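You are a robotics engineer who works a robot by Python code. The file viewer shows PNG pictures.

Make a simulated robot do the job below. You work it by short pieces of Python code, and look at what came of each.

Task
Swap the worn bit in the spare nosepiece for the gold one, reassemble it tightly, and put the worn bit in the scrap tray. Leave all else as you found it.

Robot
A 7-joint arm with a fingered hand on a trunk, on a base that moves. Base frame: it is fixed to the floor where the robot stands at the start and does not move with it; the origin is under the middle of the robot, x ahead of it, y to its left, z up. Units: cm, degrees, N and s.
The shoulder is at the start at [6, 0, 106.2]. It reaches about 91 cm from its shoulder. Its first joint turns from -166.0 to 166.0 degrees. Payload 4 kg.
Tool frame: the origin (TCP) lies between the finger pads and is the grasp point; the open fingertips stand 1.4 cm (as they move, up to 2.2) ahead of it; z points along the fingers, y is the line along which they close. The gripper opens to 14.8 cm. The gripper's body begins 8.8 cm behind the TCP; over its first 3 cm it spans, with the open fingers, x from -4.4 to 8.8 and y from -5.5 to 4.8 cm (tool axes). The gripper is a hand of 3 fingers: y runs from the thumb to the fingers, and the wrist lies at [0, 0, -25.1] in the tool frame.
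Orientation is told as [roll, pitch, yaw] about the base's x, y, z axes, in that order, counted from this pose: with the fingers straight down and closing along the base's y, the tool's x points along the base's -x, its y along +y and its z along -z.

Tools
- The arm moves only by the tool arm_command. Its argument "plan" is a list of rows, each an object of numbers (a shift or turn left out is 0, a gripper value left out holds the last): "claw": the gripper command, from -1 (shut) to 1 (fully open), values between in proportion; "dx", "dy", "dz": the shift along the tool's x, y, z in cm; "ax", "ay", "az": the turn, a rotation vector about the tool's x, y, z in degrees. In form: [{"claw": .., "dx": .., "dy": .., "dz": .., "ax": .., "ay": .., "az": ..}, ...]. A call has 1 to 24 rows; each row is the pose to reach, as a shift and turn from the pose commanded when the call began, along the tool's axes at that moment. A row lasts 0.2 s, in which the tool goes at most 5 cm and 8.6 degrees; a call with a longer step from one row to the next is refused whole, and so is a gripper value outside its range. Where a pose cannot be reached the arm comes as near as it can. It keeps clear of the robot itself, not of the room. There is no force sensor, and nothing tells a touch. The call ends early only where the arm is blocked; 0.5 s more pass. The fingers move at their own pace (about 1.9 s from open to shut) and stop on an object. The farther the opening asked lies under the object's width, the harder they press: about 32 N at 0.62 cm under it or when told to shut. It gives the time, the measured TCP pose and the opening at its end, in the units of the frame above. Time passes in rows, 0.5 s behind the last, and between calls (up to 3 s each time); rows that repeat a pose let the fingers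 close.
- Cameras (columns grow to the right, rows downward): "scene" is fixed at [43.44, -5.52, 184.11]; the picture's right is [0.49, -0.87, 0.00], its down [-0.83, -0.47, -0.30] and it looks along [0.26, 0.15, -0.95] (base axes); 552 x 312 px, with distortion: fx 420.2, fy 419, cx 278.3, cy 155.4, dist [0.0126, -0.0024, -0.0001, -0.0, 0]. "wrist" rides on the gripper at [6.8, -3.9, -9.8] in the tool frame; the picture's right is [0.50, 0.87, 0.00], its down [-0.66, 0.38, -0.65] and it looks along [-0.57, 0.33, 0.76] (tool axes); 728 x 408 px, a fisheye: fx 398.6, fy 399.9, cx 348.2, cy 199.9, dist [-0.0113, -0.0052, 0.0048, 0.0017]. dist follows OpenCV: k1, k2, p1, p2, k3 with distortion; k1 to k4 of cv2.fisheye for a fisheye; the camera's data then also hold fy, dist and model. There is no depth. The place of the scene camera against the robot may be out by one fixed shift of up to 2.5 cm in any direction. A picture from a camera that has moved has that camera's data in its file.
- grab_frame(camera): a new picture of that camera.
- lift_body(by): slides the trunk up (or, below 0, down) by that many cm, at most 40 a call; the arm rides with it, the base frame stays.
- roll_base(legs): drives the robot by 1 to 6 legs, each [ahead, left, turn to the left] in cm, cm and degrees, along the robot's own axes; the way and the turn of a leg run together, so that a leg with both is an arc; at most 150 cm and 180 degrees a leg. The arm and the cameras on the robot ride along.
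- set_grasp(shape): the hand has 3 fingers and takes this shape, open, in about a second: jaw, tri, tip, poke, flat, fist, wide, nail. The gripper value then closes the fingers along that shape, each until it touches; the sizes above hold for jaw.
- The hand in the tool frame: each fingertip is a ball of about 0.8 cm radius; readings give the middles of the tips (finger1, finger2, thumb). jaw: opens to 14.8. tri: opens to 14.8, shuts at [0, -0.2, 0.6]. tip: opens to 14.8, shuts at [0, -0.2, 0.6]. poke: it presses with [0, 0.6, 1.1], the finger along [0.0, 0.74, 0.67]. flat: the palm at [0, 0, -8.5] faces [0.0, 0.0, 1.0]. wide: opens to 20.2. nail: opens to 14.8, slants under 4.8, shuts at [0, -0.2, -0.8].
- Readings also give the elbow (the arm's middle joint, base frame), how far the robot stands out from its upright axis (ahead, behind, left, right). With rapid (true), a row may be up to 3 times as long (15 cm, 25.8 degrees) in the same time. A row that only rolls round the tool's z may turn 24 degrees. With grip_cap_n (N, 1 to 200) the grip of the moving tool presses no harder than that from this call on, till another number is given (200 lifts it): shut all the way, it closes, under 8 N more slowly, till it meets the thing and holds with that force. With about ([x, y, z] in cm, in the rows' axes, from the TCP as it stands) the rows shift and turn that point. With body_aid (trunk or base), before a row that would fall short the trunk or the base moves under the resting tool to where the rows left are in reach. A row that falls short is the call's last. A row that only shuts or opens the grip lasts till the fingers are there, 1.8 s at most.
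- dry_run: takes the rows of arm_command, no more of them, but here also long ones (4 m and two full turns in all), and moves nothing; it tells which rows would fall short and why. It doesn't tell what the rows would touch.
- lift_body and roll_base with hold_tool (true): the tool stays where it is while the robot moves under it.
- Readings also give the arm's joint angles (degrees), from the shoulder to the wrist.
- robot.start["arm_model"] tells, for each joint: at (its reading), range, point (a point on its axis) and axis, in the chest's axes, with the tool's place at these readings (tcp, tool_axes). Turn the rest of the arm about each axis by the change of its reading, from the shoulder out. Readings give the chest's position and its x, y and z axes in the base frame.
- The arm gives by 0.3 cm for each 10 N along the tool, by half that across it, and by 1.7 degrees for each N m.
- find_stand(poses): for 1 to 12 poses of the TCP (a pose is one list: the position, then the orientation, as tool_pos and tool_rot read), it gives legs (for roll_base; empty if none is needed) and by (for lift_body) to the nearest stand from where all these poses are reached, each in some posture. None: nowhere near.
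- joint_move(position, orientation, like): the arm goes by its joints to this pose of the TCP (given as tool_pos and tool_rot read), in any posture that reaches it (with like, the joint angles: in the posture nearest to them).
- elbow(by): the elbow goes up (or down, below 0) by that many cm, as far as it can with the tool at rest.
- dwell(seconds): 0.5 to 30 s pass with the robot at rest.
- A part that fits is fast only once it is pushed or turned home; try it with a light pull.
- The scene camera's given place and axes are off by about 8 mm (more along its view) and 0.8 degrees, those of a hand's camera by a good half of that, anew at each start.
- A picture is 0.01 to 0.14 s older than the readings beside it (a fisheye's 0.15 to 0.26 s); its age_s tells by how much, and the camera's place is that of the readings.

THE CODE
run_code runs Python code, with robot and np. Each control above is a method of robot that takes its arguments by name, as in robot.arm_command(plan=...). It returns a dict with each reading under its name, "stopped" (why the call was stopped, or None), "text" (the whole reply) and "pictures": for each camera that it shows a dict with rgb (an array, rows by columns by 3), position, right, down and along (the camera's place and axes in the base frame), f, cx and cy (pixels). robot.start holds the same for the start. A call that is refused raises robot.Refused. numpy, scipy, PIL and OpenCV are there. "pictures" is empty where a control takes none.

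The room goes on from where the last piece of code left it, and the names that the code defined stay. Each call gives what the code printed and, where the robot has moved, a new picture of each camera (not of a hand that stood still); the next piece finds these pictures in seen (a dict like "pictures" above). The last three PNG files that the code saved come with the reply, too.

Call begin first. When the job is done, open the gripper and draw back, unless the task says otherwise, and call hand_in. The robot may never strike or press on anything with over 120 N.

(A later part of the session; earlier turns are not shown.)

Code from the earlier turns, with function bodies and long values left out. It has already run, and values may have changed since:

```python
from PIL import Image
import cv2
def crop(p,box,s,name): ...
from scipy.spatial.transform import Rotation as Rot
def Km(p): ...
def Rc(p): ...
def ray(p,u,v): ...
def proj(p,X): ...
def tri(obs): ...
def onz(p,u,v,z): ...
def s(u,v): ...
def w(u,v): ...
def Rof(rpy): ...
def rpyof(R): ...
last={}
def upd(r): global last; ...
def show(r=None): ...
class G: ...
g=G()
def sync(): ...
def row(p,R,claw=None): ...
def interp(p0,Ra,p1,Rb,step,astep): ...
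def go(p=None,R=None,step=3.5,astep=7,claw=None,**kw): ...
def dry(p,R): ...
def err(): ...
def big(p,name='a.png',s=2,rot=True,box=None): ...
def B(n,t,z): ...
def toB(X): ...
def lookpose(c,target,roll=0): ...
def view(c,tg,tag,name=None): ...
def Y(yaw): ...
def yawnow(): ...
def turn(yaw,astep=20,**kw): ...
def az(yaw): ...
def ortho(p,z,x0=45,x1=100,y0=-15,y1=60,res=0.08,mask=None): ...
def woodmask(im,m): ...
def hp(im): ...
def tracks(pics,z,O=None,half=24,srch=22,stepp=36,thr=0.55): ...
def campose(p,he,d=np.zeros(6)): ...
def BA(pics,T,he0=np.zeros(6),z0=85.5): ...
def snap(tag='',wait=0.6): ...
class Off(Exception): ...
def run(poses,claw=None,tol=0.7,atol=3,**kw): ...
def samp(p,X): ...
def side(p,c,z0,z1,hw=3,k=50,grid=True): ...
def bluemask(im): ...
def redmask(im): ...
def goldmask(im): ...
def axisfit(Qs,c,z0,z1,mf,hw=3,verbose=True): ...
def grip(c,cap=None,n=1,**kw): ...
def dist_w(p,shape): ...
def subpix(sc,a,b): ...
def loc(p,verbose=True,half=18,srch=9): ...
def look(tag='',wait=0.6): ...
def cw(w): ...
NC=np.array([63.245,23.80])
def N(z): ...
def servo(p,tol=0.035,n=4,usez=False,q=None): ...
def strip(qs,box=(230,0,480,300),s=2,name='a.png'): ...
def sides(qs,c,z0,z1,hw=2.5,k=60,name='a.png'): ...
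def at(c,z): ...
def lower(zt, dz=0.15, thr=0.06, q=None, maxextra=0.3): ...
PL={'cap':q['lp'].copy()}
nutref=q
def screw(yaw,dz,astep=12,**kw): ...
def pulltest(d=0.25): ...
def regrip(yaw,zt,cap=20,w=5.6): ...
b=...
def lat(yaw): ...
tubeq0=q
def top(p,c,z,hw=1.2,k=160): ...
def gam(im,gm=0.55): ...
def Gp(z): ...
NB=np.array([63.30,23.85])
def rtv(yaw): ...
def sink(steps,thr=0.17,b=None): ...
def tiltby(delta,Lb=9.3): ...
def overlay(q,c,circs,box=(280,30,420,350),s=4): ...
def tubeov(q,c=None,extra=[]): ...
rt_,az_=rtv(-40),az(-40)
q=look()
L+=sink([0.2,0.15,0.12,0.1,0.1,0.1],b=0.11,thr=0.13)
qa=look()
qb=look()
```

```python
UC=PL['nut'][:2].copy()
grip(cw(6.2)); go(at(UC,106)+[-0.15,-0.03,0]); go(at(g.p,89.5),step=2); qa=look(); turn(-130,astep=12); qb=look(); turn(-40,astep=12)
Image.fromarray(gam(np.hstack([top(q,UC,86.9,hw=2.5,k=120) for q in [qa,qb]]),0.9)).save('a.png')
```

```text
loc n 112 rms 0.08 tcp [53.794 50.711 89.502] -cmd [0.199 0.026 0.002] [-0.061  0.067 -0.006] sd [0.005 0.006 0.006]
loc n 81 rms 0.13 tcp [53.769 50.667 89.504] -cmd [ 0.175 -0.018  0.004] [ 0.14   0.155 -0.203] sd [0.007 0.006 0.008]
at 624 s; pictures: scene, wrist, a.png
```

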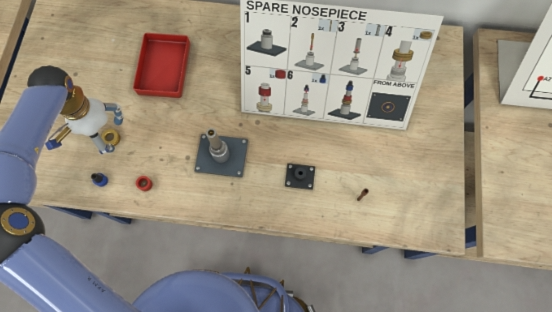

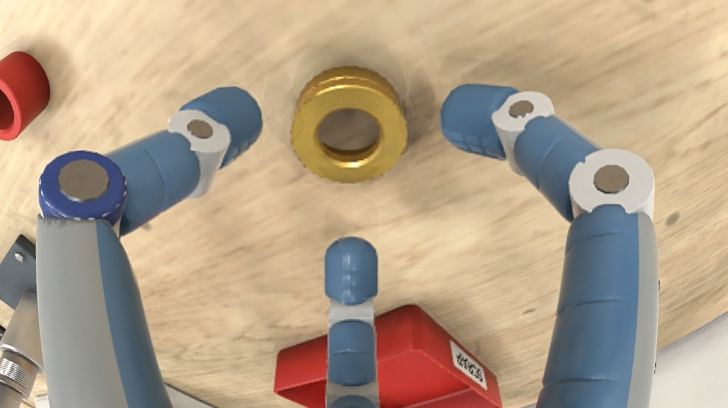

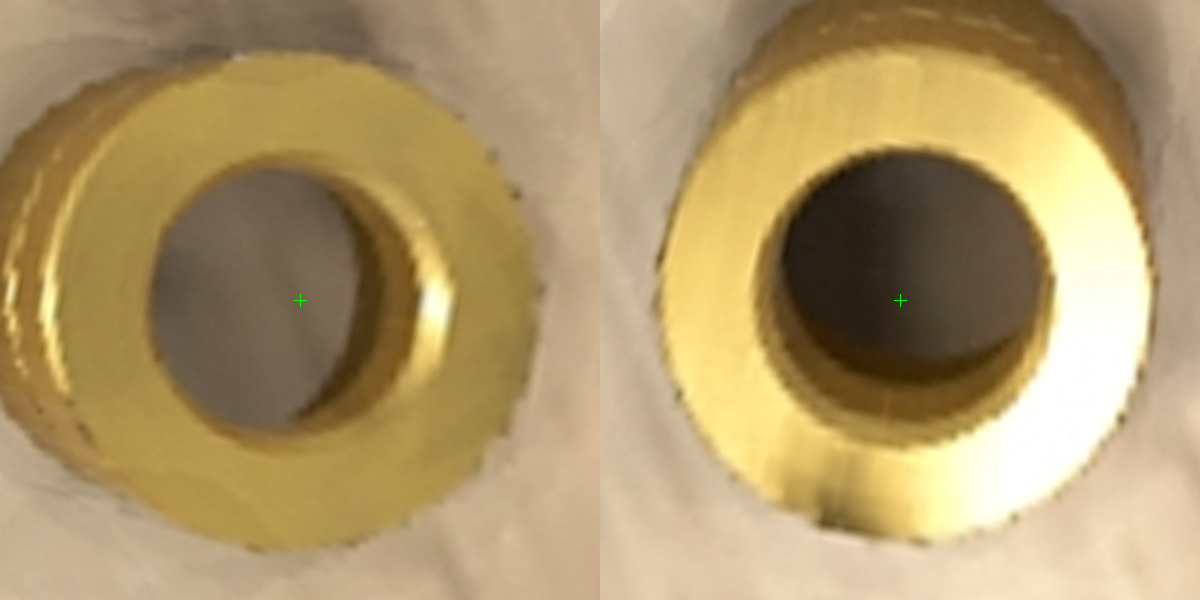

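```python
UC=UC+[0.04,0]
go(at(g.p,86.68),step=0.8); q=servo(at(UC,0),tol=0.05,n=4); nq0=q
grip(cw(4.8)); grip(-1,cap=20); nq1=look(); print(last['width'],last['fingertips']); hN=nq1['lp'][2]-85
go(g.p+[0,0,1.0],step=0.25); go(at(g.p,106),step=2); go(at(NB,106)+[-0.12,0.03,0],step=2); nq2=look(); turn(80,astep=12); nq3=look()
def nutov(q,c=None,extra=[]):
    zb=q['lp'][2]-hN; c=q['lp'] if c is None else c
    return overlay(q,c,[(None,zb+1.9,1.27,(0,255,0)),(None,zb+1.85,2.1,(0,255,0)),(None,zb+0.05,2.1,(255,0,0))]+extra,box=(270,40,430,260),s=3)
ex=[(NB+[0.01,0.02],101.45,1.1,(0,0,255))]
Image.fromarray(np.hstack([nutov(nq0,UC),nutov(nq2,extra=ex),nutov(nq3,extra=ex)])).save('a.png'); print(hN,last['joint angles'])
```

```text
loc n 75 rms 0.10 tcp [53.694 50.682 86.695] -cmd [ 0.1   -0.003  0.015] [ 0.141 -0.008  0.003] sd [0.005 0.005 0.006]
loc n 75 rms 0.10 tcp [53.834 50.67  86.649] -cmd [ 0.149 -0.048 -0.031] [ 0.149 -0.034 -0.01 ] sd [0.005 0.005 0.006]
loc n 74 rms 0.09 tcp [53.829 50.685 86.631] -cmd [ 0.194 -0.078 -0.049] [ 0.134 -0.031 -0.025] sd [0.005 0.005 0.006]
loc n 72 rms 0.10 tcp [53.783 50.786 86.699] -cmd [ 0.192 -0.008  0.019] [ 0.135 -0.029 -0.026] sd [0.005 0.005 0.006]
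loc n 65 rms 0.13 tcp [53.773 50.803 86.671] -cmd [ 0.183  0.01  -0.009] [ 0.097 -0.013 -0.037] sd [0.004 0.005 0.005]
3.67 [[2.1, 1.2, 0.56], [-2.17, 1.39, 0.62], [0.08, -2.58, 0.58]]
loc n 164 rms 0.06 tcp [ 63.252  23.845 106.136] -cmd [ 0.072 -0.035  0.136] [-0.375  0.108 -0.099] sd [0.009 0.009 0.006]
loc n 220 rms 0.07 tcp [ 63.4    23.913 106.148] -cmd [0.22  0.033 0.148] [-0.017 -0.364 -0.292] sd [0.01  0.008 0.009]
1.6712289580326 [-30.5, 22.8, -30.5, 98.2, 12.7, 62.2, -151.0]
at 642 s; pictures: scene, wrist, a.png
```

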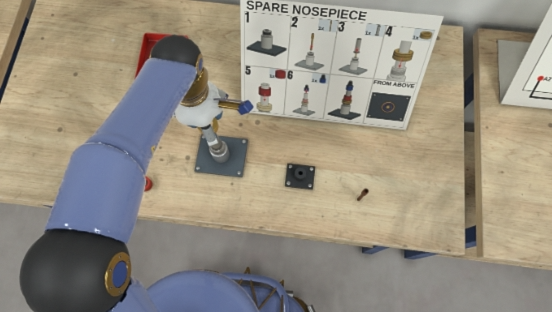

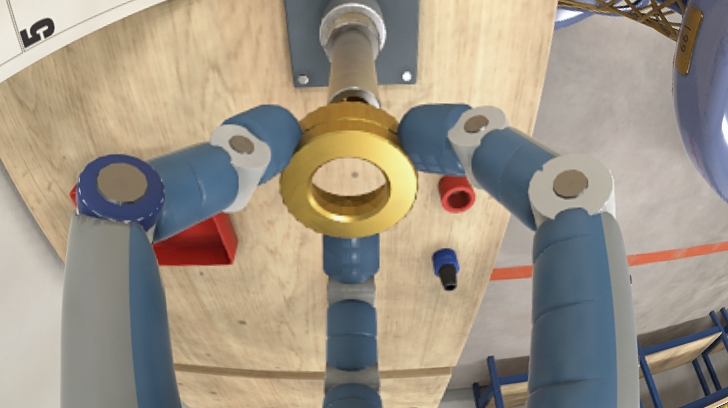

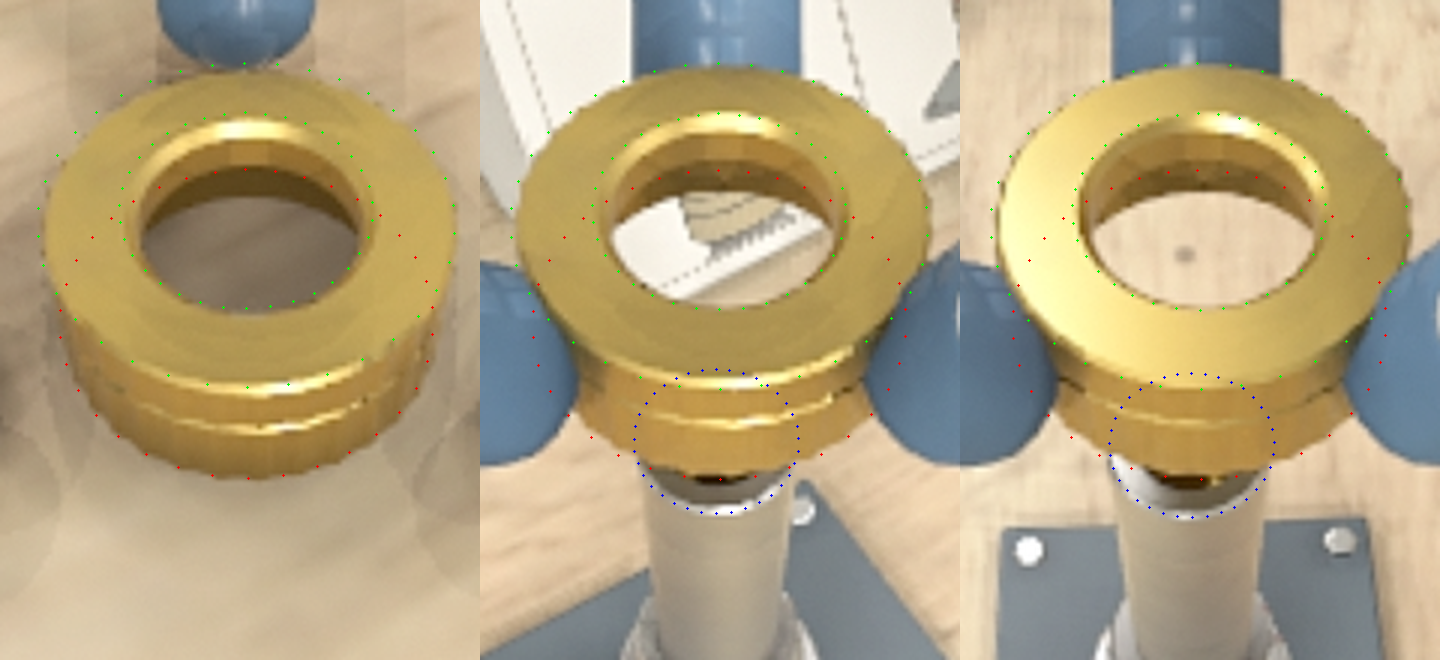

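```python
tg=at(NB+[0.01,0.02],0)-0.05*rtv(80)-0.08*az(80)
go(g.p+at(tg-nq3['lp'],102.45-nq3['lp'][2]),step=0.7); q=servo(tg,tol=0.04,n=5); L=[q]
L+=sink([0.25,0.2,0.2,0.3,0.4],b=0.12,thr=0.13)
Image.fromarray(np.hstack([nutov(q,NB+[0.01,0.02],extra=ex) for q in (L[0],L[len(L)//2],L[-1])])).save('a.png')
```

```text
loc n 220 rms 0.09 tcp [ 63.226  23.689 102.576] -cmd [ 0.155 -0.056  0.274] [-0.029 -0.351 -0.342] sd [0.008 0.006 0.008]
loc n 221 rms 0.09 tcp [ 63.331  23.764 102.546] -cmd [ 0.196 -0.069  0.245] [-0.018 -0.36  -0.343] sd [0.008 0.006 0.008]
loc n 221 rms 0.09 tcp [ 63.195  23.815 102.494] -cmd [ 0.101 -0.032  0.192] [-0.014 -0.362 -0.338] sd [0.008 0.006 0.008]
loc n 223 rms 0.09 tcp [ 63.342  23.802 102.438] -cmd [ 0.153 -0.008  0.137] [-0.021 -0.336 -0.349] sd [0.008 0.006 0.008]
loc n 220 rms 0.09 tcp [ 63.351  23.824 102.482] -cmd [0.214 0.039 0.18 ] [-0.023 -0.362 -0.346] sd [0.008 0.006 0.008]
loc n 220 rms 0.10 tcp [ 63.279  23.807 102.135] -cmd [0.142 0.021 0.084] [-0.011 -0.365 -0.341] sd [0.008 0.006 0.008]
loc n 218 rms 0.09 tcp [ 63.333  23.735 101.974] -cmd [ 0.196 -0.05   0.123] [-0.012 -0.367 -0.344] sd [0.008 0.005 0.008]
loc n 218 rms 0.10 tcp [ 63.348  23.767 101.71 ] -cmd [ 0.211 -0.018  0.059] [-0.015 -0.373 -0.344] sd [0.008 0.005 0.008]
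loc n 216 rms 0.10 tcp [ 63.274  23.744 101.478] -cmd [ 0.137 -0.042  0.126] [-0.014 -0.368 -0.342] sd [0.008 0.005 0.008]
loc n 217 rms 0.09 tcp [ 63.296  23.771 101.109] -cmd [ 0.159 -0.015  0.158] [-0.021 -0.36  -0.342] sd [0.008 0.005 0.008]
at 656 s; pictures: scene, wrist, a.png
```

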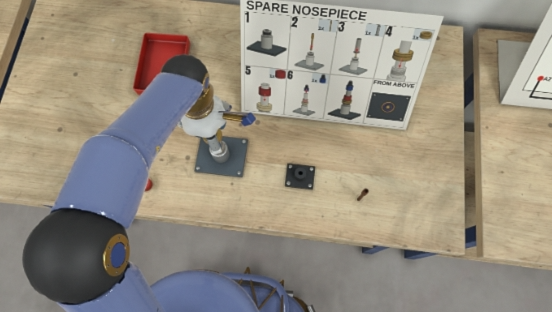

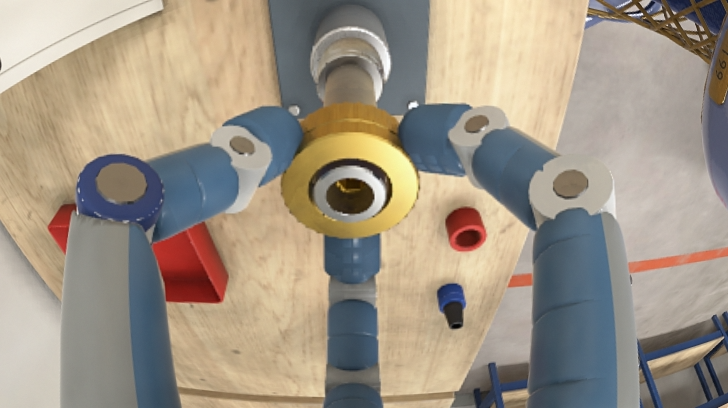

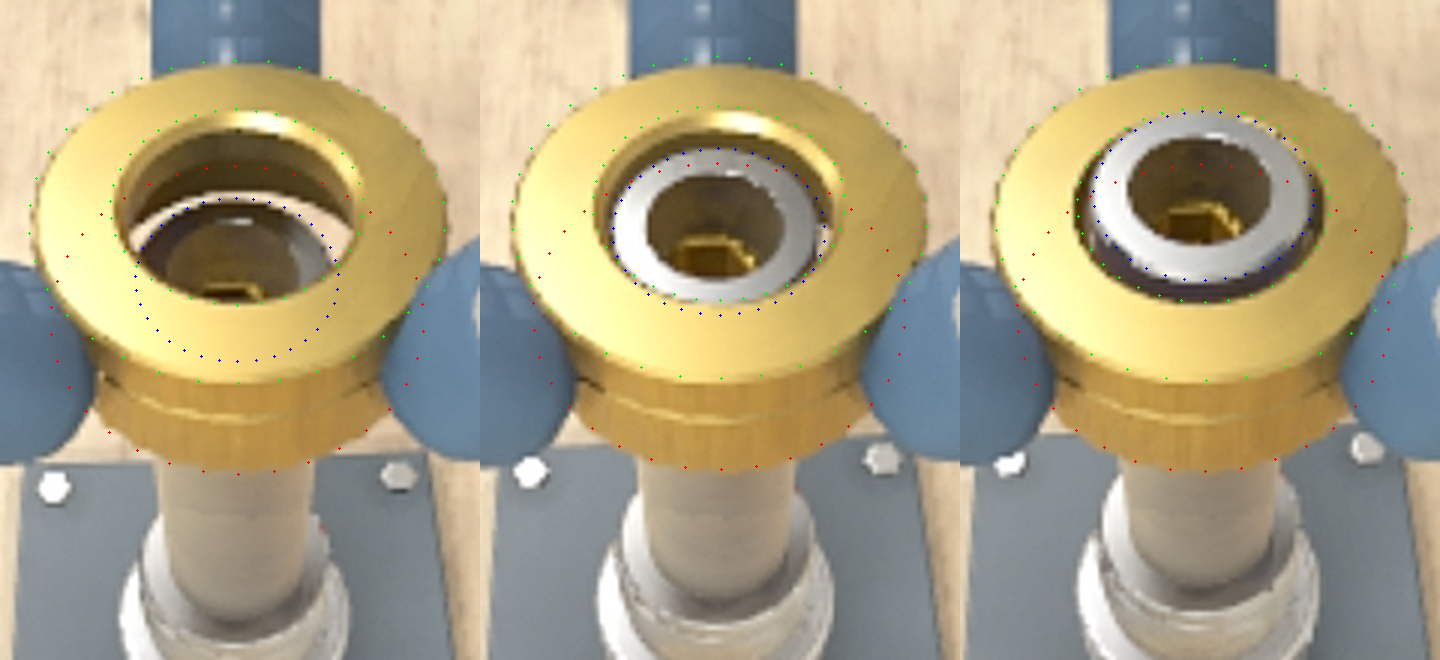

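```python
L=sink([1.5,1.5,1.5,0.9],b=0.12,thr=0.15); q=servo(tg+[-0.02,-0.01,0]+0.03*az(80),tol=0.05,n=3,q=L[-1]); L=[q]
L+=sink([0.2,0.2,0.15,0.12,0.1,0.1,0.1,0.1],b=0.11,thr=0.13)
Image.fromarray(np.hstack([nutov(q,NB+[-0.02,-0.01]) for q in (L[0],L[len(L)//2],L[-1])])).save('a.png')
sides([nutref,b,L[-1]],NC,90,97,k=100,name='b.png')
```

```text
loc n 212 rms 0.09 tcp [63.292 23.771 99.553] -cmd [ 0.155 -0.015  0.101] [-0.022 -0.367 -0.34 ] sd [0.007 0.005 0.007]
loc n 200 rms 0.09 tcp [63.266 23.817 98.118] -cmd [0.129 0.031 0.167] [-0.026 -0.368 -0.334] sd [0.007 0.005 0.007]
loc n 189 rms 0.12 tcp [63.288 23.786 96.613] -cmd [0.151 0.    0.161] [-0.031 -0.363 -0.323] sd [0.007 0.004 0.006]
loc n 171 rms 0.10 tcp [63.378 23.801 95.732] -cmd [0.241 0.016 0.18 ] [-0.027 -0.369 -0.327] sd [0.007 0.004 0.006]
loc n 168 rms 0.11 tcp [63.301 23.769 95.675] -cmd [ 0.282 -0.011  0.123] [-0.017 -0.361 -0.318] sd [0.007 0.004 0.006]
loc n 158 rms 0.12 tcp [63.246 23.763 95.42 ] -cmd [ 0.226 -0.018  0.068] [-0.024 -0.363 -0.329] sd [0.007 0.004 0.006]
loc n 159 rms 0.11 tcp [63.178 23.731 95.265] -cmd [ 0.158 -0.05   0.113] [-0.023 -0.364 -0.332] sd [0.007 0.004 0.006]
loc n 158 rms 0.12 tcp [63.182 23.744 95.106] -cmd [ 0.163 -0.036  0.104] [-0.022 -0.363 -0.328] sd [0.007 0.004 0.006]
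loc n 158 rms 0.12 tcp [63.288 23.697 95.029] -cmd [ 0.269 -0.083  0.147] [-0.033 -0.363 -0.333] sd [0.007 0.004 0.006]
loc n 151 rms 0.11 tcp [63.26  23.764 94.821] -cmd [ 0.24  -0.016  0.039] [ 0.018 -0.309 -0.238] sd [0.007 0.004 0.006]
loc n 153 rms 0.11 tcp [63.231 23.767 94.788] -cmd [ 0.212 -0.013  0.106] [-0.12  -0.011 -0.201] sd [0.007 0.004 0.006]
loc n 151 rms 0.11 tcp [63.227 23.772 94.782] -cmd [ 0.208 -0.008  0.201] [-0.105 -0.047 -0.211] sd [0.007 0.004 0.006]
loc n 150 rms 0.11 tcp [63.237 23.773 94.778] -cmd [ 0.218 -0.007  0.296] [-0.105 -0.042 -0.275] sd [0.007 0.004 0.006]
RESIST 0.18593998828667624
at 676 s; pictures: scene, wrist, a.png, b.png
```

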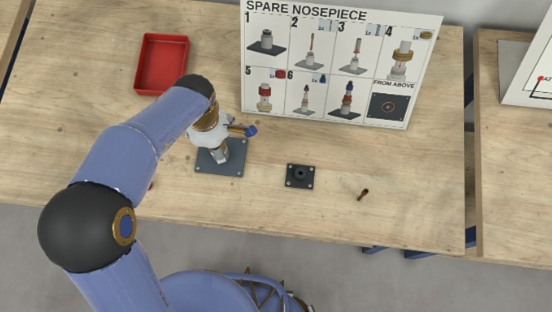

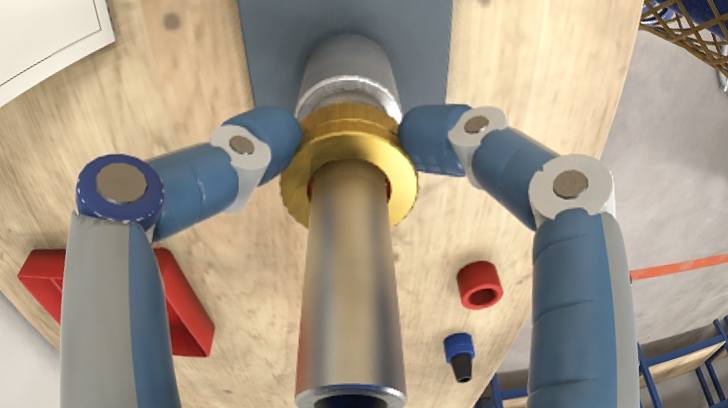

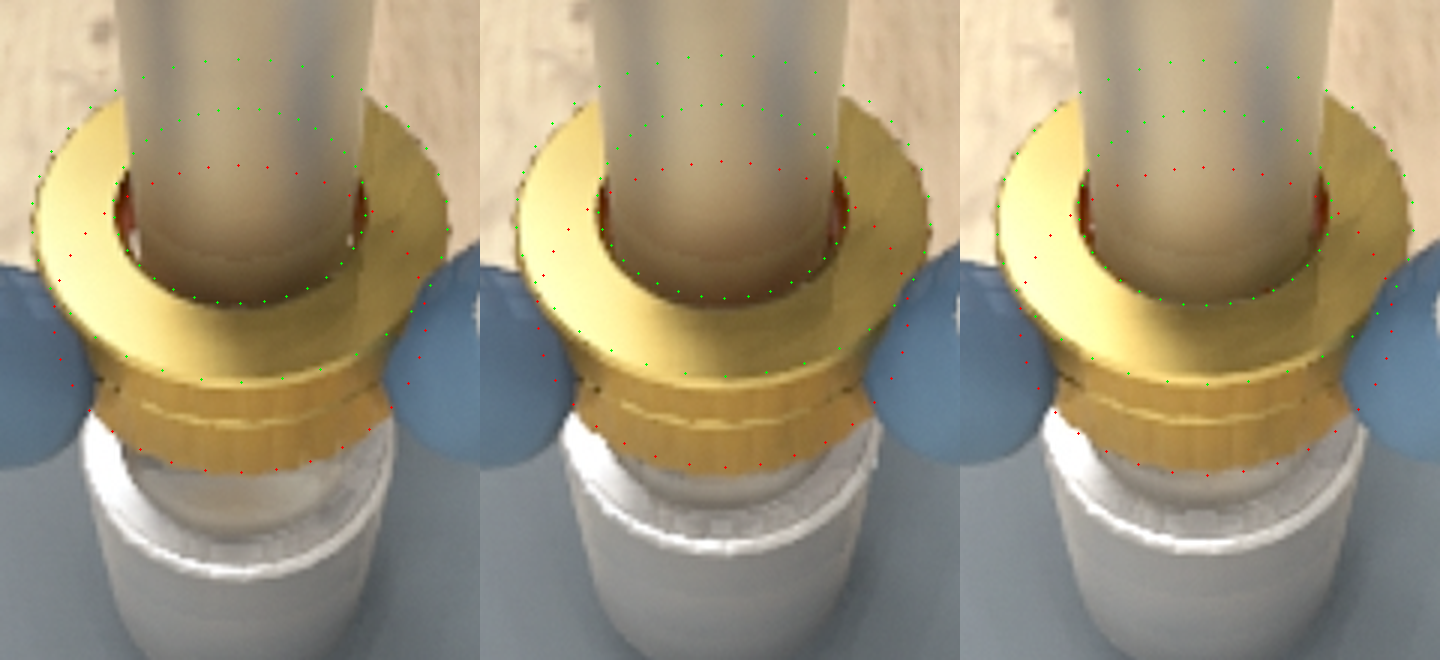

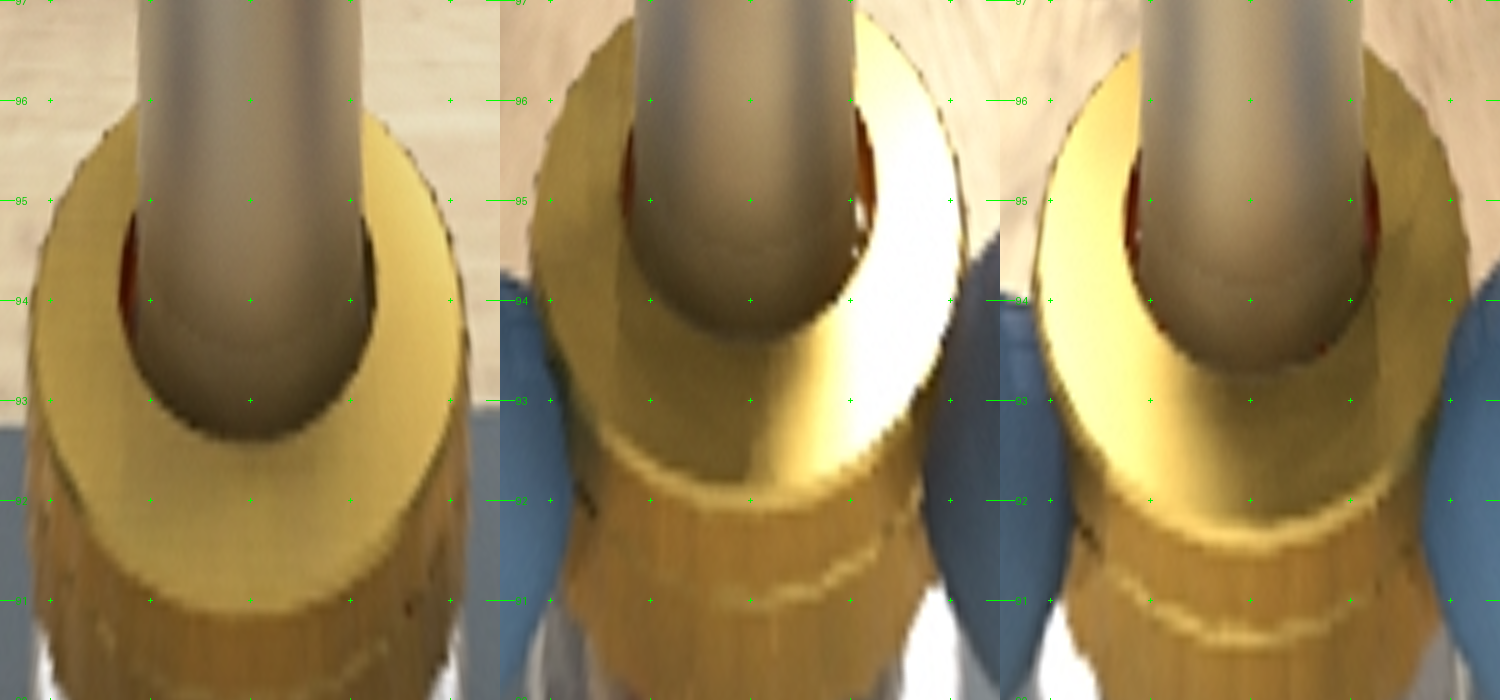

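```python
go(g.p+[0,0,0.08]); tin=0; L=[]
for y in (35,-10,-100,-190):
    d=yawnow()-y; screw(y,-0.15*d/360); tin+=d; q=look(); L.append(q); print(tin,last['width'])
go(g.p+[0,0,0.15]); r,a,b=pulltest(); go(g.p-[0,0,0.25])
sides([nutref,L[0],b],NC,90,97,k=100,name='b.png')
```

```text
loc n 226 rms 0.08 tcp [63.212 23.803 94.749] -cmd [0.192 0.023 0.206] [ 0.011 -0.26  -0.129] sd [0.006 0.004 0.005]
45.00000000000007 3.65
loc n 214 rms 0.08 tcp [63.205 23.779 94.733] -cmd [ 0.186 -0.001  0.209] [ 0.066 -0.034 -0.111] sd [0.004 0.005 0.004]
90.00000000000003 3.6
loc n 144 rms 0.09 tcp [63.183 23.813 94.682] -cmd [0.164 0.033 0.195] [ 0.101 -0.27   0.074] sd [0.007 0.005 0.005]
180.0 3.64
loc n 106 rms 0.06 tcp [63.231 23.834 94.662] -cmd [0.212 0.054 0.213] [ 0.059 -0.404 -0.149] sd [0.006 0.006 0.004]
270.00000000000006 3.64
loc n 105 rms 0.06 tcp [63.228 23.824 94.697] -cmd [0.208 0.044 0.097] [ 0.026 -0.331 -0.161] sd [0.006 0.006 0.004]
loc n 88 rms 0.07 tcp [63.228 23.819 94.758] -cmd [ 0.209  0.039 -0.092] [ 0.019 -0.324 -0.143] sd [0.007 0.007 0.005]
PULL rise 0.061 of 0.25
at 691 s; pictures: scene, wrist, b.png
```

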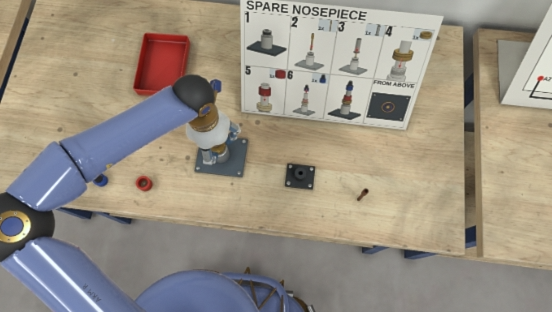

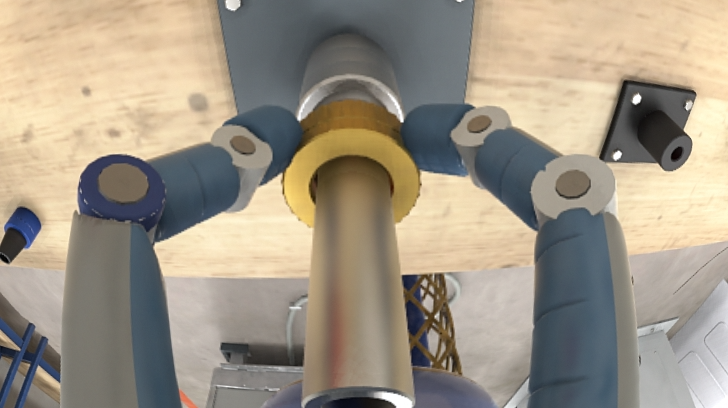

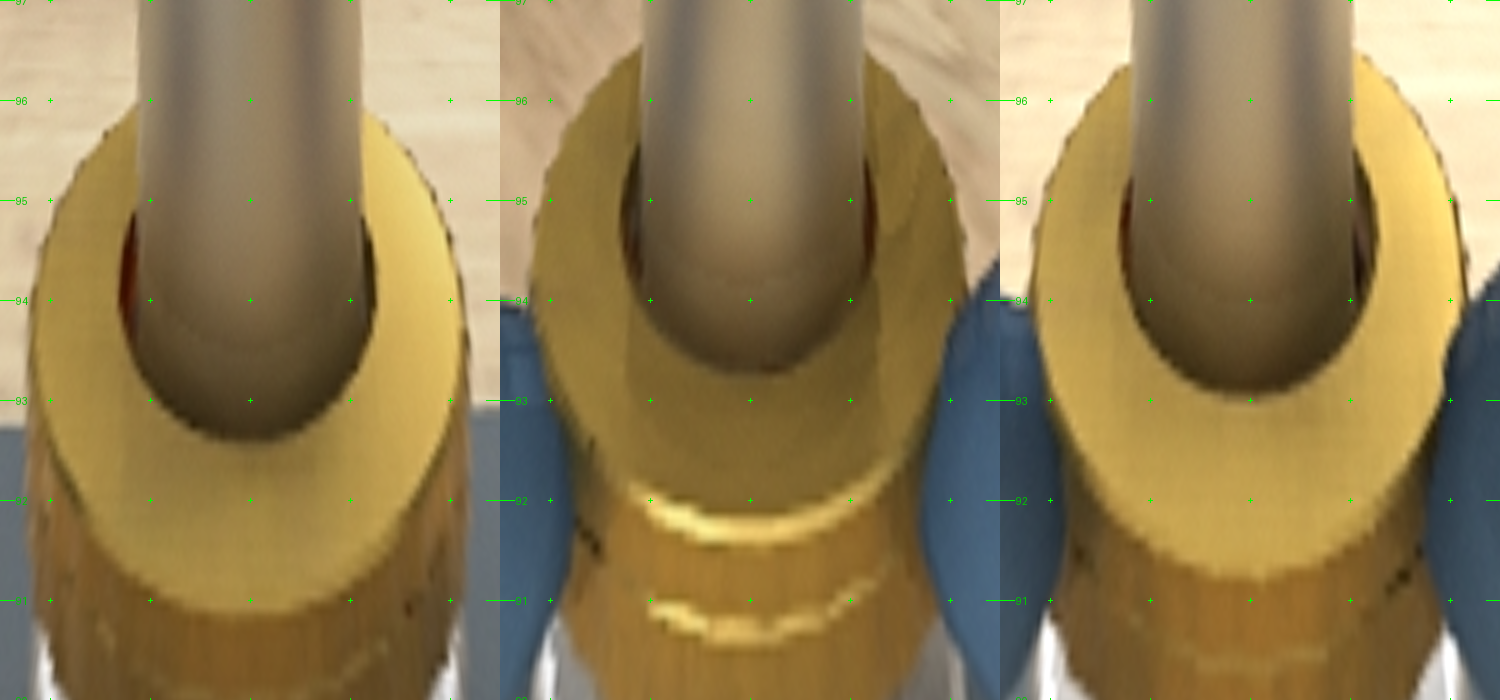

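```python
def yerr(q): return Rot.from_matrix(q['lR']@q['cR'].T).as_rotvec(degrees=True)[2]
stop=False
for k in range(3):
    q=regrip(80,94.75-tin/360*0.15)
    for y in (-10,-100,-190):
        screw(y,-0.0375); tin+=90; q=look(); print('tin',tin,last['width'],last['fingertips'])
        if yerr(q)>0.6: stop=True; break
    if stop: break
sides([nutref,q],NC,90,97,k=100,name='b.png')
```

```text
loc n 142 rms 0.09 tcp [63.195 23.782 94.666] -cmd [0.175 0.002 0.067] [-0.126 -0.027 -0.004] sd [0.008 0.005 0.006]
loc n 217 rms 0.08 tcp [63.148 23.759 94.586] -cmd [ 0.129 -0.021  0.025] [-0.154 -0.055  0.03 ] sd [0.004 0.005 0.004]
tin 360.00000000000006 3.56 [[2.01, 1.4, 0.49], [-2.29, 1.39, 0.55], [-0.07, -2.4, 0.41]]
loc n 144 rms 0.08 tcp [63.15  23.853 94.553] -cmd [0.13  0.073 0.029] [-0.04   0.025 -0.015] sd [0.007 0.005 0.005]
tin 450.00000000000006 3.58 [[2.11, 1.39, 0.53], [-2.25, 1.32, 0.48], [-0.07, -2.4, 0.41]]
loc n 107 rms 0.07 tcp [63.273 23.893 94.542] -cmd [0.254 0.112 0.055] [-0.125 -0.14  -0.424] sd [0.006 0.006 0.004]
tin 540.0 3.58 [[2.13, 1.3, 0.64], [-2.14, 1.49, 0.55], [-0.07, -2.4, 0.41]]
loc n 149 rms 0.10 tcp [63.211 23.772 94.644] -cmd [ 0.192 -0.009  0.157] [-0.157 -0.125 -0.069] sd [0.008 0.005 0.006]
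loc n 147 rms 0.10 tcp [63.229 23.789 94.437] -cmd [ 0.176 -0.02   0.069] [-0.153 -0.117 -0.051] sd [0.008 0.005 0.006]
loc n 145 rms 0.09 tcp [63.237 23.801 94.512] -cmd [ 0.168 -0.018  0.056] [-0.154 -0.106 -0.045] sd [0.008 0.005 0.006]
loc n 212 rms 0.08 tcp [63.231 23.803 94.447] -cmd [ 0.162 -0.017  0.029] [-0.152  0.128  0.063] sd [0.004 0.005 0.004]
tin 630.0 3.69 [[2.12, 1.33, 0.51], [-2.15, 1.35, 0.54], [-0.03, -2.49, 0.59]]
loc n 143 rms 0.09 tcp [63.154 23.826 94.393] -cmd [0.086 0.006 0.012] [ 0.135 -0.103 -0.059] sd [0.007 0.005 0.005]
tin 720.0 3.71 [[2.11, 1.43, 0.5], [-2.18, 1.42, 0.53], [-0.02, -2.39, 0.42]]
loc n 103 rms 0.06 tcp [63.274 23.824 94.375] -cmd [0.205 0.004 0.032] [ 0.158 -0.124 -0.153] sd [0.006 0.006 0.004]
tin 810.0 3.71 [[2.18, 1.29, 0.46], [-2.25, 1.24, 0.5], [-0.03, -2.48, 0.52]]
loc n 147 rms 0.10 tcp [63.173 23.754 94.43 ] -cmd [ 0.104 -0.066  0.087] [-0.096 -0.008 -0.182] sd [0.007 0.005 0.006]
loc n 143 rms 0.09 tcp [63.263 23.815 94.401] -cmd [ 0.122 -0.051  0.076] [-0.108 -0.011 -0.254] sd [0.008 0.005 0.006]
loc n 205 rms 0.09 tcp [63.264 23.779 94.325] -cmd [ 0.123 -0.087  0.037] [-0.08   0.155  0.056] sd [0.004 0.005 0.004]
tin 900.0 3.66 [[2.19, 1.31, 0.46], [-2.16, 1.39, 0.54], [-0.06, -2.49, 0.63]]
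loc n 124 rms 0.08 tcp [63.176 23.81  94.256] -cmd [ 0.035 -0.056  0.006] [-0.005  0.287 -0.131] sd [0.007 0.005 0.006]
tin 990.0 3.61 [[2.19, 1.31, 0.46], [-2.13, 1.41, 0.47], [0.02, -2.52, 0.51]]
loc n 103 rms 0.06 tcp [63.307 23.893 94.245] -cmd [0.166 0.027 0.032] [ 0.142  0.13  -0.09 ] sd [0.006 0.006 0.004]
tin 1080.0 3.61 [[2.06, 1.39, 0.52], [-2.18, 1.31, 0.59], [0.06, -2.37, 0.48]]
at 745 s; pictures: scene, wrist, b.png
```

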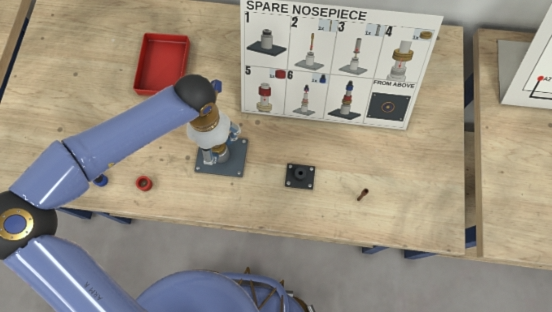

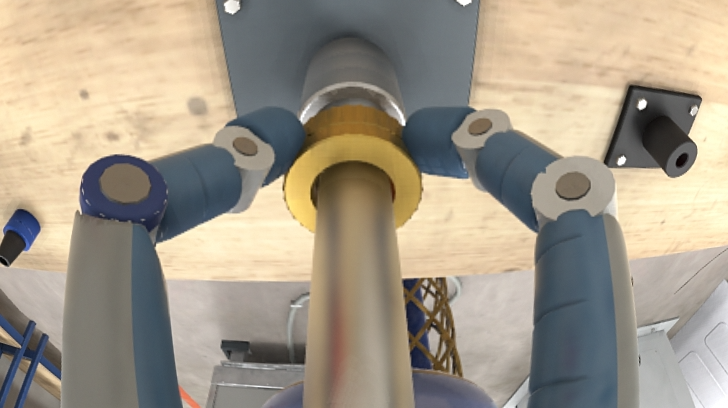

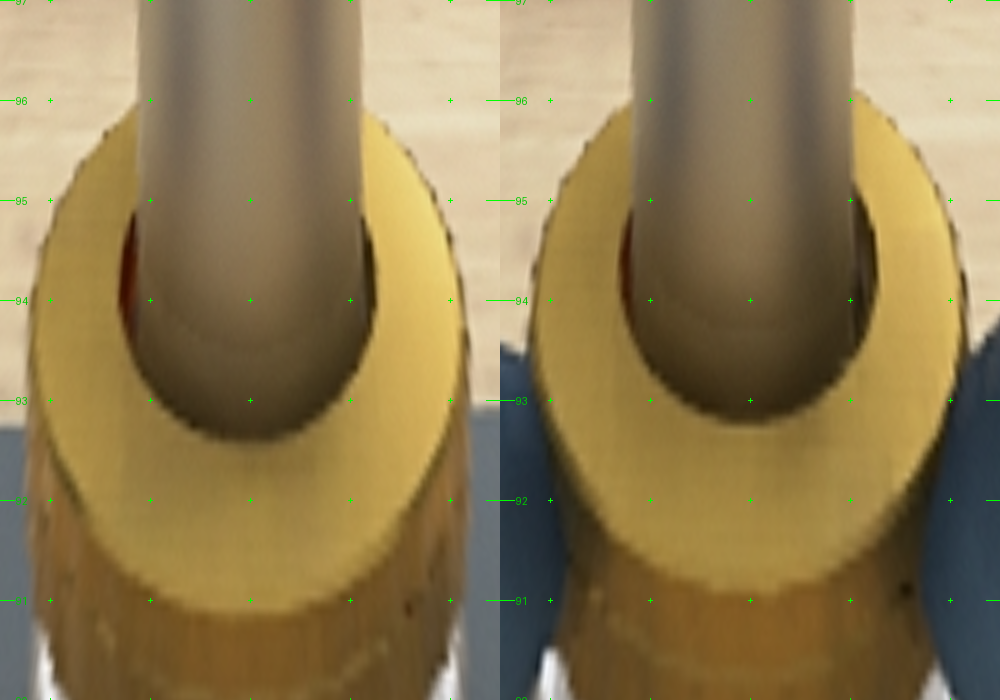

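```python
q=regrip(80,94.75-tin/360*0.15); L=[]
for y in (-10,-55,-100,-130,-160,-190):
    d=yawnow()-y; screw(y,-0.15*d/360); tin+=d; q=look(); L.append(q); print('tin',tin,last['width'],last['fingertips'])
    if yerr(q)>0.5: break
sides([nutref,q],NC,90,97,k=100,name='b.png')
```

```text
loc n 142 rms 0.10 tcp [63.285 23.917 94.384] -cmd [0.144 0.051 0.171] [-0.237 -0.01   0.13 ] sd [0.008 0.005 0.006]
loc n 146 rms 0.09 tcp [63.243 23.787 94.253] -cmd [0.142 0.038 0.125] [-0.234 -0.005  0.053] sd [0.008 0.005 0.006]
loc n 207 rms 0.08 tcp [63.234 23.749 94.122] -cmd [0.132 0.    0.031] [ 0.019 -0.096 -0.115] sd [0.004 0.005 0.004]
tin 1170.0 3.63 [[2.12, 1.28, 0.55], [-2.25, 1.22, 0.61], [0.09, -2.5, 0.58]]
loc n 169 rms 0.10 tcp [63.207 23.776 94.117] -cmd [0.106 0.027 0.045] [ 0.045 -0.03  -0.003] sd [0.004 0.005 0.004]
tin 1215.0 3.63 [[2.14, 1.34, 0.55], [-2.25, 1.22, 0.61], [0.09, -2.5, 0.58]]
loc n 148 rms 0.09 tcp [63.226 23.804 94.085] -cmd [0.125 0.055 0.032] [0.15  0.057 0.061] sd [0.007 0.004 0.005]
tin 1260.0 3.58 [[2.14, 1.34, 0.55], [-2.25, 1.22, 0.61], [-0.05, -2.43, 0.61]]
loc n 81 rms 0.09 tcp [63.233 23.846 94.088] -cmd [0.132 0.097 0.047] [ 0.161 -0.025  0.053] sd [0.011 0.005 0.007]
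tin 1290.0 3.57 [[2.04, 1.3, 0.59], [-2.13, 1.25, 0.58], [-0.05, -2.43, 0.61]]
loc n 152 rms 0.07 tcp [63.256 23.809 94.077] -cmd [0.155 0.06  0.049] [ 0.33  -0.062 -0.113] sd [0.006 0.004 0.005]
tin 1320.0 3.58 [[2.18, 1.19, 0.5], [-2.09, 1.25, 0.65], [-0.05, -2.43, 0.61]]
loc n 79 rms 0.07 tcp [63.244 23.814 94.068] -cmd [0.143 0.065 0.052] [ 0.129 -0.15  -0.014] sd [0.006 0.007 0.005]
tin 1350.0 3.57 [[2.18, 1.19, 0.5], [-2.12, 1.26, 0.68], [-0.05, -2.43, 0.61]]
at 766 s; pictures: scene, wrist, b.png
```

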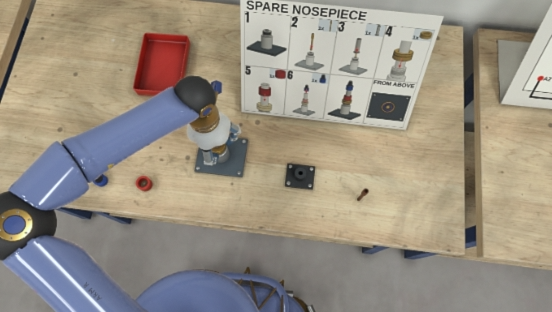

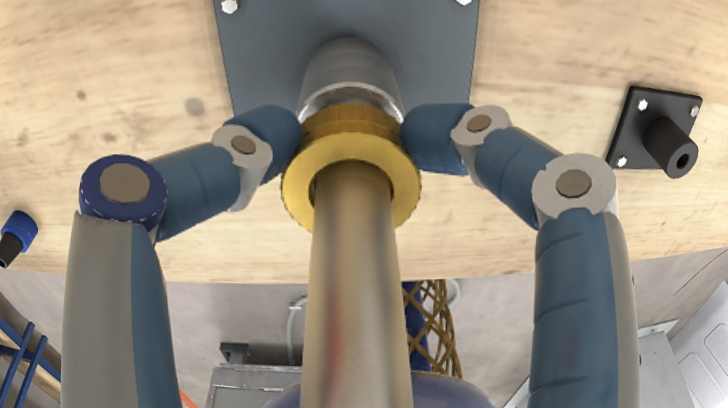

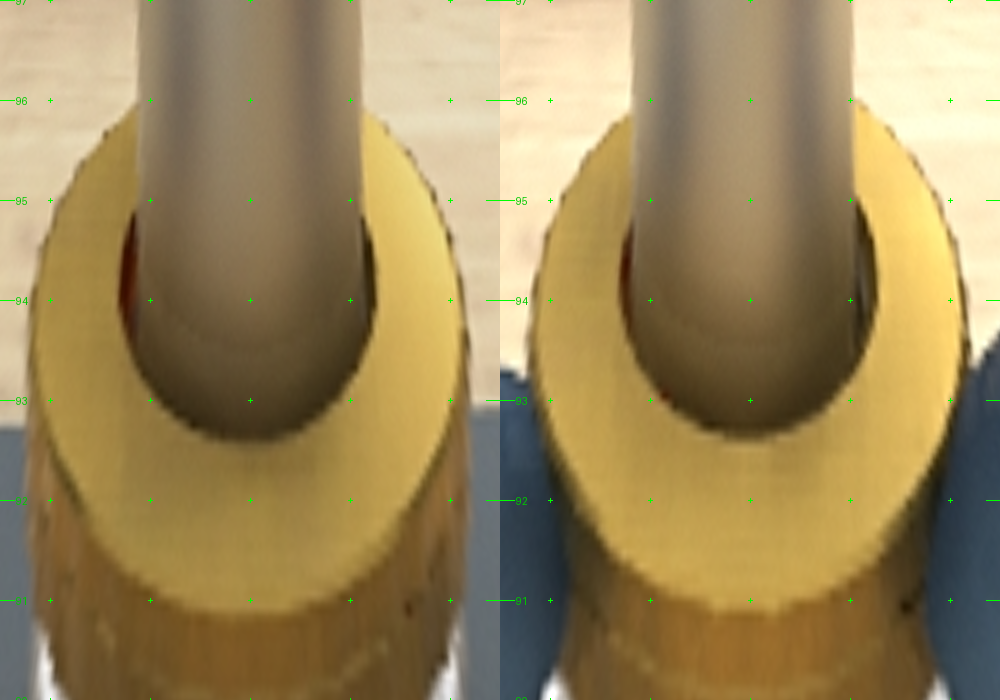

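```python
q=regrip(40,94.2,cap=200); q=look(); L=[q]
for i in range(20):
    screw(yawnow()-7,-0.003); tin+=7; q=look(); L.append(q); print('tin',tin,last['width'])
    if yerr(q)>0.55: break
sides([nutref,q],NC,90,97,k=100,name='b.png'); strip(L[-3:],box=(250,50,455,250),s=3)
```

```text
loc n 242 rms 0.07 tcp [63.268 23.682 94.108] -cmd [ 0.167 -0.067  0.092] [-0.23  -0.127 -0.032] sd [0.006 0.004 0.006]
loc n 255 rms 0.07 tcp [63.225 23.782 94.174] -cmd [ 0.146 -0.085  0.067] [-0.226 -0.13  -0.102] sd [0.006 0.004 0.005]
loc n 205 rms 0.08 tcp [63.274 23.741 94.081] -cmd [ 0.196 -0.126 -0.027] [-0.24  -0.178 -0.038] sd [0.006 0.004 0.005]
loc n 234 rms 0.09 tcp [63.267 23.759 94.093] -cmd [ 0.189 -0.108 -0.012] [-0.324 -0.175 -0.141] sd [0.005 0.004 0.005]
tin 1357.0 3.54
loc n 253 rms 0.10 tcp [63.25  23.769 94.092] -cmd [ 0.172 -0.098 -0.01 ] [-0.357 -0.144  0.104] sd [0.005 0.004 0.005]
tin 1364.0 3.56
loc n 232 rms 0.07 tcp [63.242 23.765 94.094] -cmd [ 0.164 -0.102 -0.004] [-0.387 -0.088  0.022] sd [0.004 0.004 0.004]
tin 1371.0 3.53
loc n 195 rms 0.08 tcp [63.243 23.767 94.093] -cmd [ 0.164 -0.1   -0.003] [-0.39 -0.06 -0.16] sd [0.004 0.004 0.004]
tin 1378.0 3.55
loc n 169 rms 0.06 tcp [63.225 23.787 94.099] -cmd [ 0.147 -0.08   0.006] [-0.452 -0.051  0.101] sd [0.005 0.004 0.004]
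tin 1385.0 3.54
loc n 182 rms 0.06 tcp [63.234 23.785 94.095] -cmd [ 0.156 -0.082  0.006] [-0.476  0.016  0.018] sd [0.005 0.005 0.004]
tin 1392.0 3.55
loc n 204 rms 0.08 tcp [63.22  23.783 94.076] -cmd [ 0.142 -0.084 -0.011] [-0.282  0.138 -0.1  ] sd [0.004 0.005 0.004]
tin 1399.0 3.53
loc n 208 rms 0.08 tcp [63.223 23.795 94.12 ] -cmd [ 0.145 -0.072  0.036] [-0.306  0.182 -0.173] sd [0.004 0.005 0.004]
tin 1406.0 3.53
loc n 193 rms 0.08 tcp [63.22  23.784 94.109] -cmd [ 0.141 -0.084  0.029] [-0.101 -0.058 -0.078] sd [0.003 0.005 0.004]
tin 1413.0 3.5
loc n 177 rms 0.07 tcp [63.229 23.802 94.116] -cmd [ 0.151 -0.065  0.039] [-0.241  0.083 -0.069] sd [0.003 0.005 0.004]
tin 1420.0 3.5
loc n 153 rms 0.06 tcp [63.198 23.802 94.12 ] -cmd [ 0.12  -0.065  0.045] [-0.119  0.015  0.051] sd [0.003 0.005 0.004]
tin 1427.0 3.5
loc n 131 rms 0.08 tcp [63.222 23.804 94.119] -cmd [ 0.143 -0.063  0.048] [-0.202  0.13   0.032] sd [0.004 0.006 0.004]
tin 1434.0 3.51
loc n 143 rms 0.09 tcp [63.217 23.813 94.114] -cmd [ 0.138 -0.055  0.045] [-0.202  0.179 -0.046] sd [0.004 0.006 0.004]
tin 1441.0 3.51
loc n 191 rms 0.10 tcp [63.219 23.81  94.124] -cmd [ 0.141 -0.057  0.059] [-0.18   0.244 -0.02 ] sd [0.004 0.005 0.004]
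tin 1448.0 3.46
loc n 190 rms 0.09 tcp [63.22  23.816 94.122] -cmd [ 0.142 -0.051  0.059] [ 0.021 -0.088  0.083] sd [0.004 0.005 0.005]
tin 1455.0 3.47
loc n 194 rms 0.10 tcp [63.221 23.807 94.119] -cmd [ 0.143 -0.06   0.06 ] [0.034 0.034 0.214] sd [0.004 0.005 0.005]
tin 1462.0 3.47
loc n 150 rms 0.09 tcp [63.223 23.803 94.118] -cmd [ 0.145 -0.064  0.061] [-0.024  0.167  0.118] sd [0.005 0.005 0.006]
tin 1469.0 3.47
loc n 135 rms 0.10 tcp [63.219 23.8   94.112] -cmd [ 0.141 -0.067  0.058] [-0.025  0.249  0.508] sd [0.006 0.005 0.006]
tin 1476.0 3.48
loc n 127 rms 0.09 tcp [63.219 23.813 94.111] -cmd [ 0.141 -0.054  0.06 ] [-0.035  0.286  0.423] sd [0.007 0.005 0.006]
tin 1483.0 3.48
loc n 142 rms 0.09 tcp [63.207 23.819 94.116] -cmd [ 0.129 -0.048  0.069] [0.097 0.11  0.442] sd [0.007 0.004 0.005]
tin 1490.0 3.48
at 799 s; pictures: scene, wrist, b.png, a.png
```

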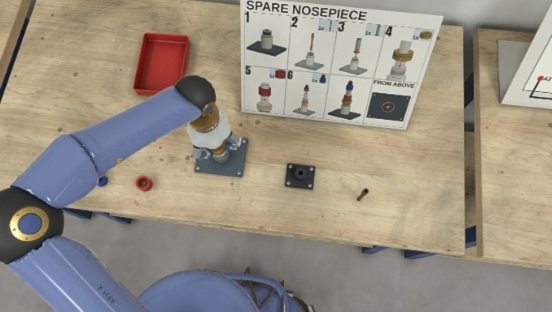

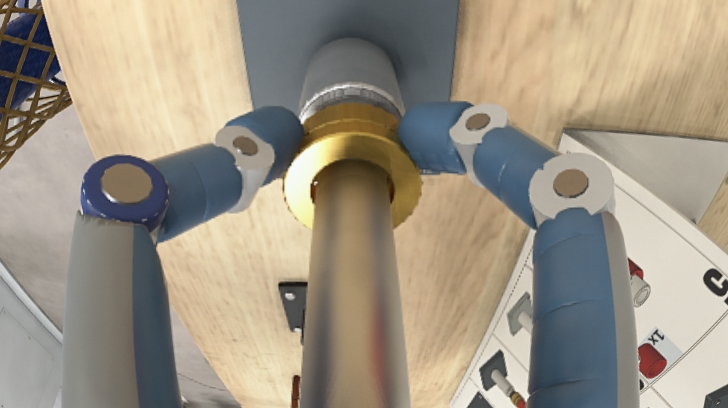

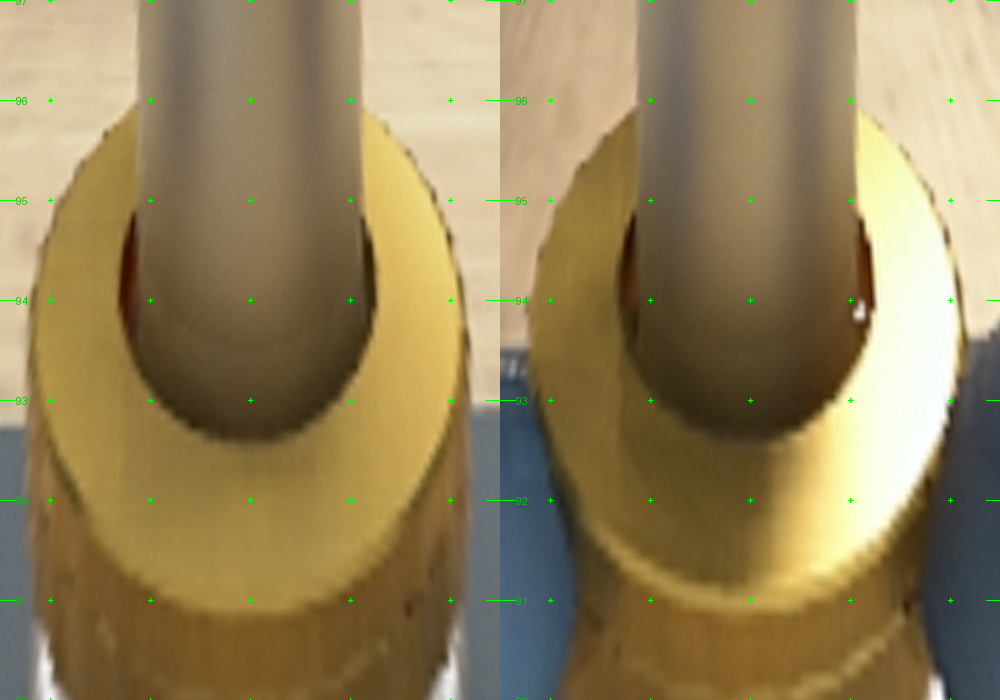

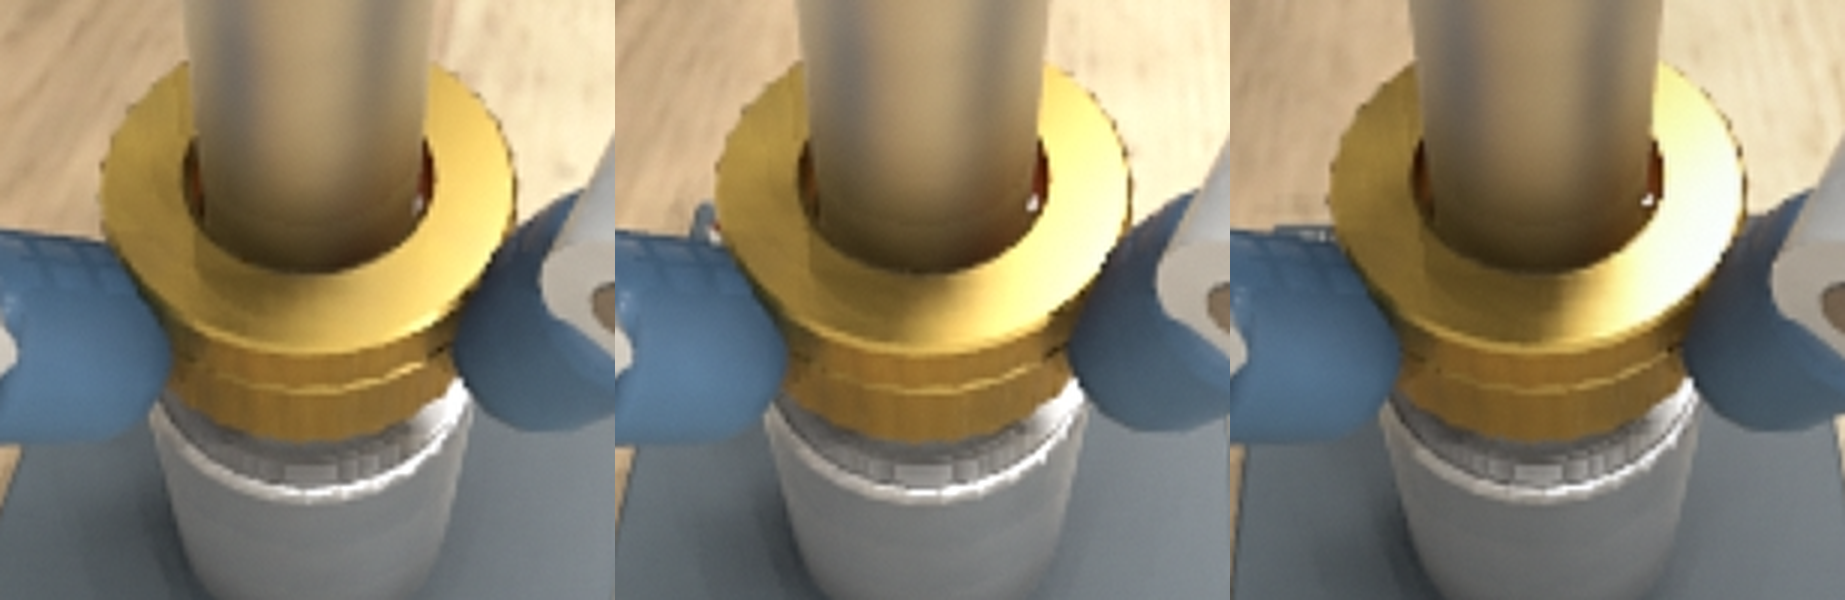

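```python
def knurl(q,c=None,r=2.1,zs=np.linspace(93.35,92.65,24),span=55):
    c=NC if c is None else c
    d=q['position'][:2]-c; a0=np.arctan2(d[1],d[0]); t=a0+np.radians(np.arange(-span,span,0.1))
    X=np.stack([c[0]+r*np.cos(t)[None,:]+0*zs[:,None],c[1]+r*np.sin(t)[None,:]+0*zs[:,None],zs[:,None]+0*t[None,:]],-1)
    f=samp(q,X).astype(np.float32).mean(2); f=f-cv2.GaussianBlur(f,(0,0),40); return np.clip(128+f*9,0,255).astype(np.uint8)
def rim(q,c=None):
    c=NC if c is None else c
    d=q['position'][:2]-c; a0=np.arctan2(d[1],d[0]); t=a0+np.radians(np.arange(-45,45,0.08)); zs=np.linspace(92.9,92.2,40)
    X=np.stack([c[0]+2.1*np.cos(t)[None,:]+0*zs[:,None],c[1]+2.1*np.sin(t)[None,:]+0*zs[:,None],zs[:,None]+0*t[None,:]],-1); return samp(q,X)
Image.fromarray(np.vstack([np.vstack([knurl(q),np.zeros((3,1100),np.uint8)]) for q in L])).save('a.png')
Image.fromarray(np.vstack([rim(q) for q in L])).save('b.png')
```

```text
at 799 s; pictures: a.png, b.png
```

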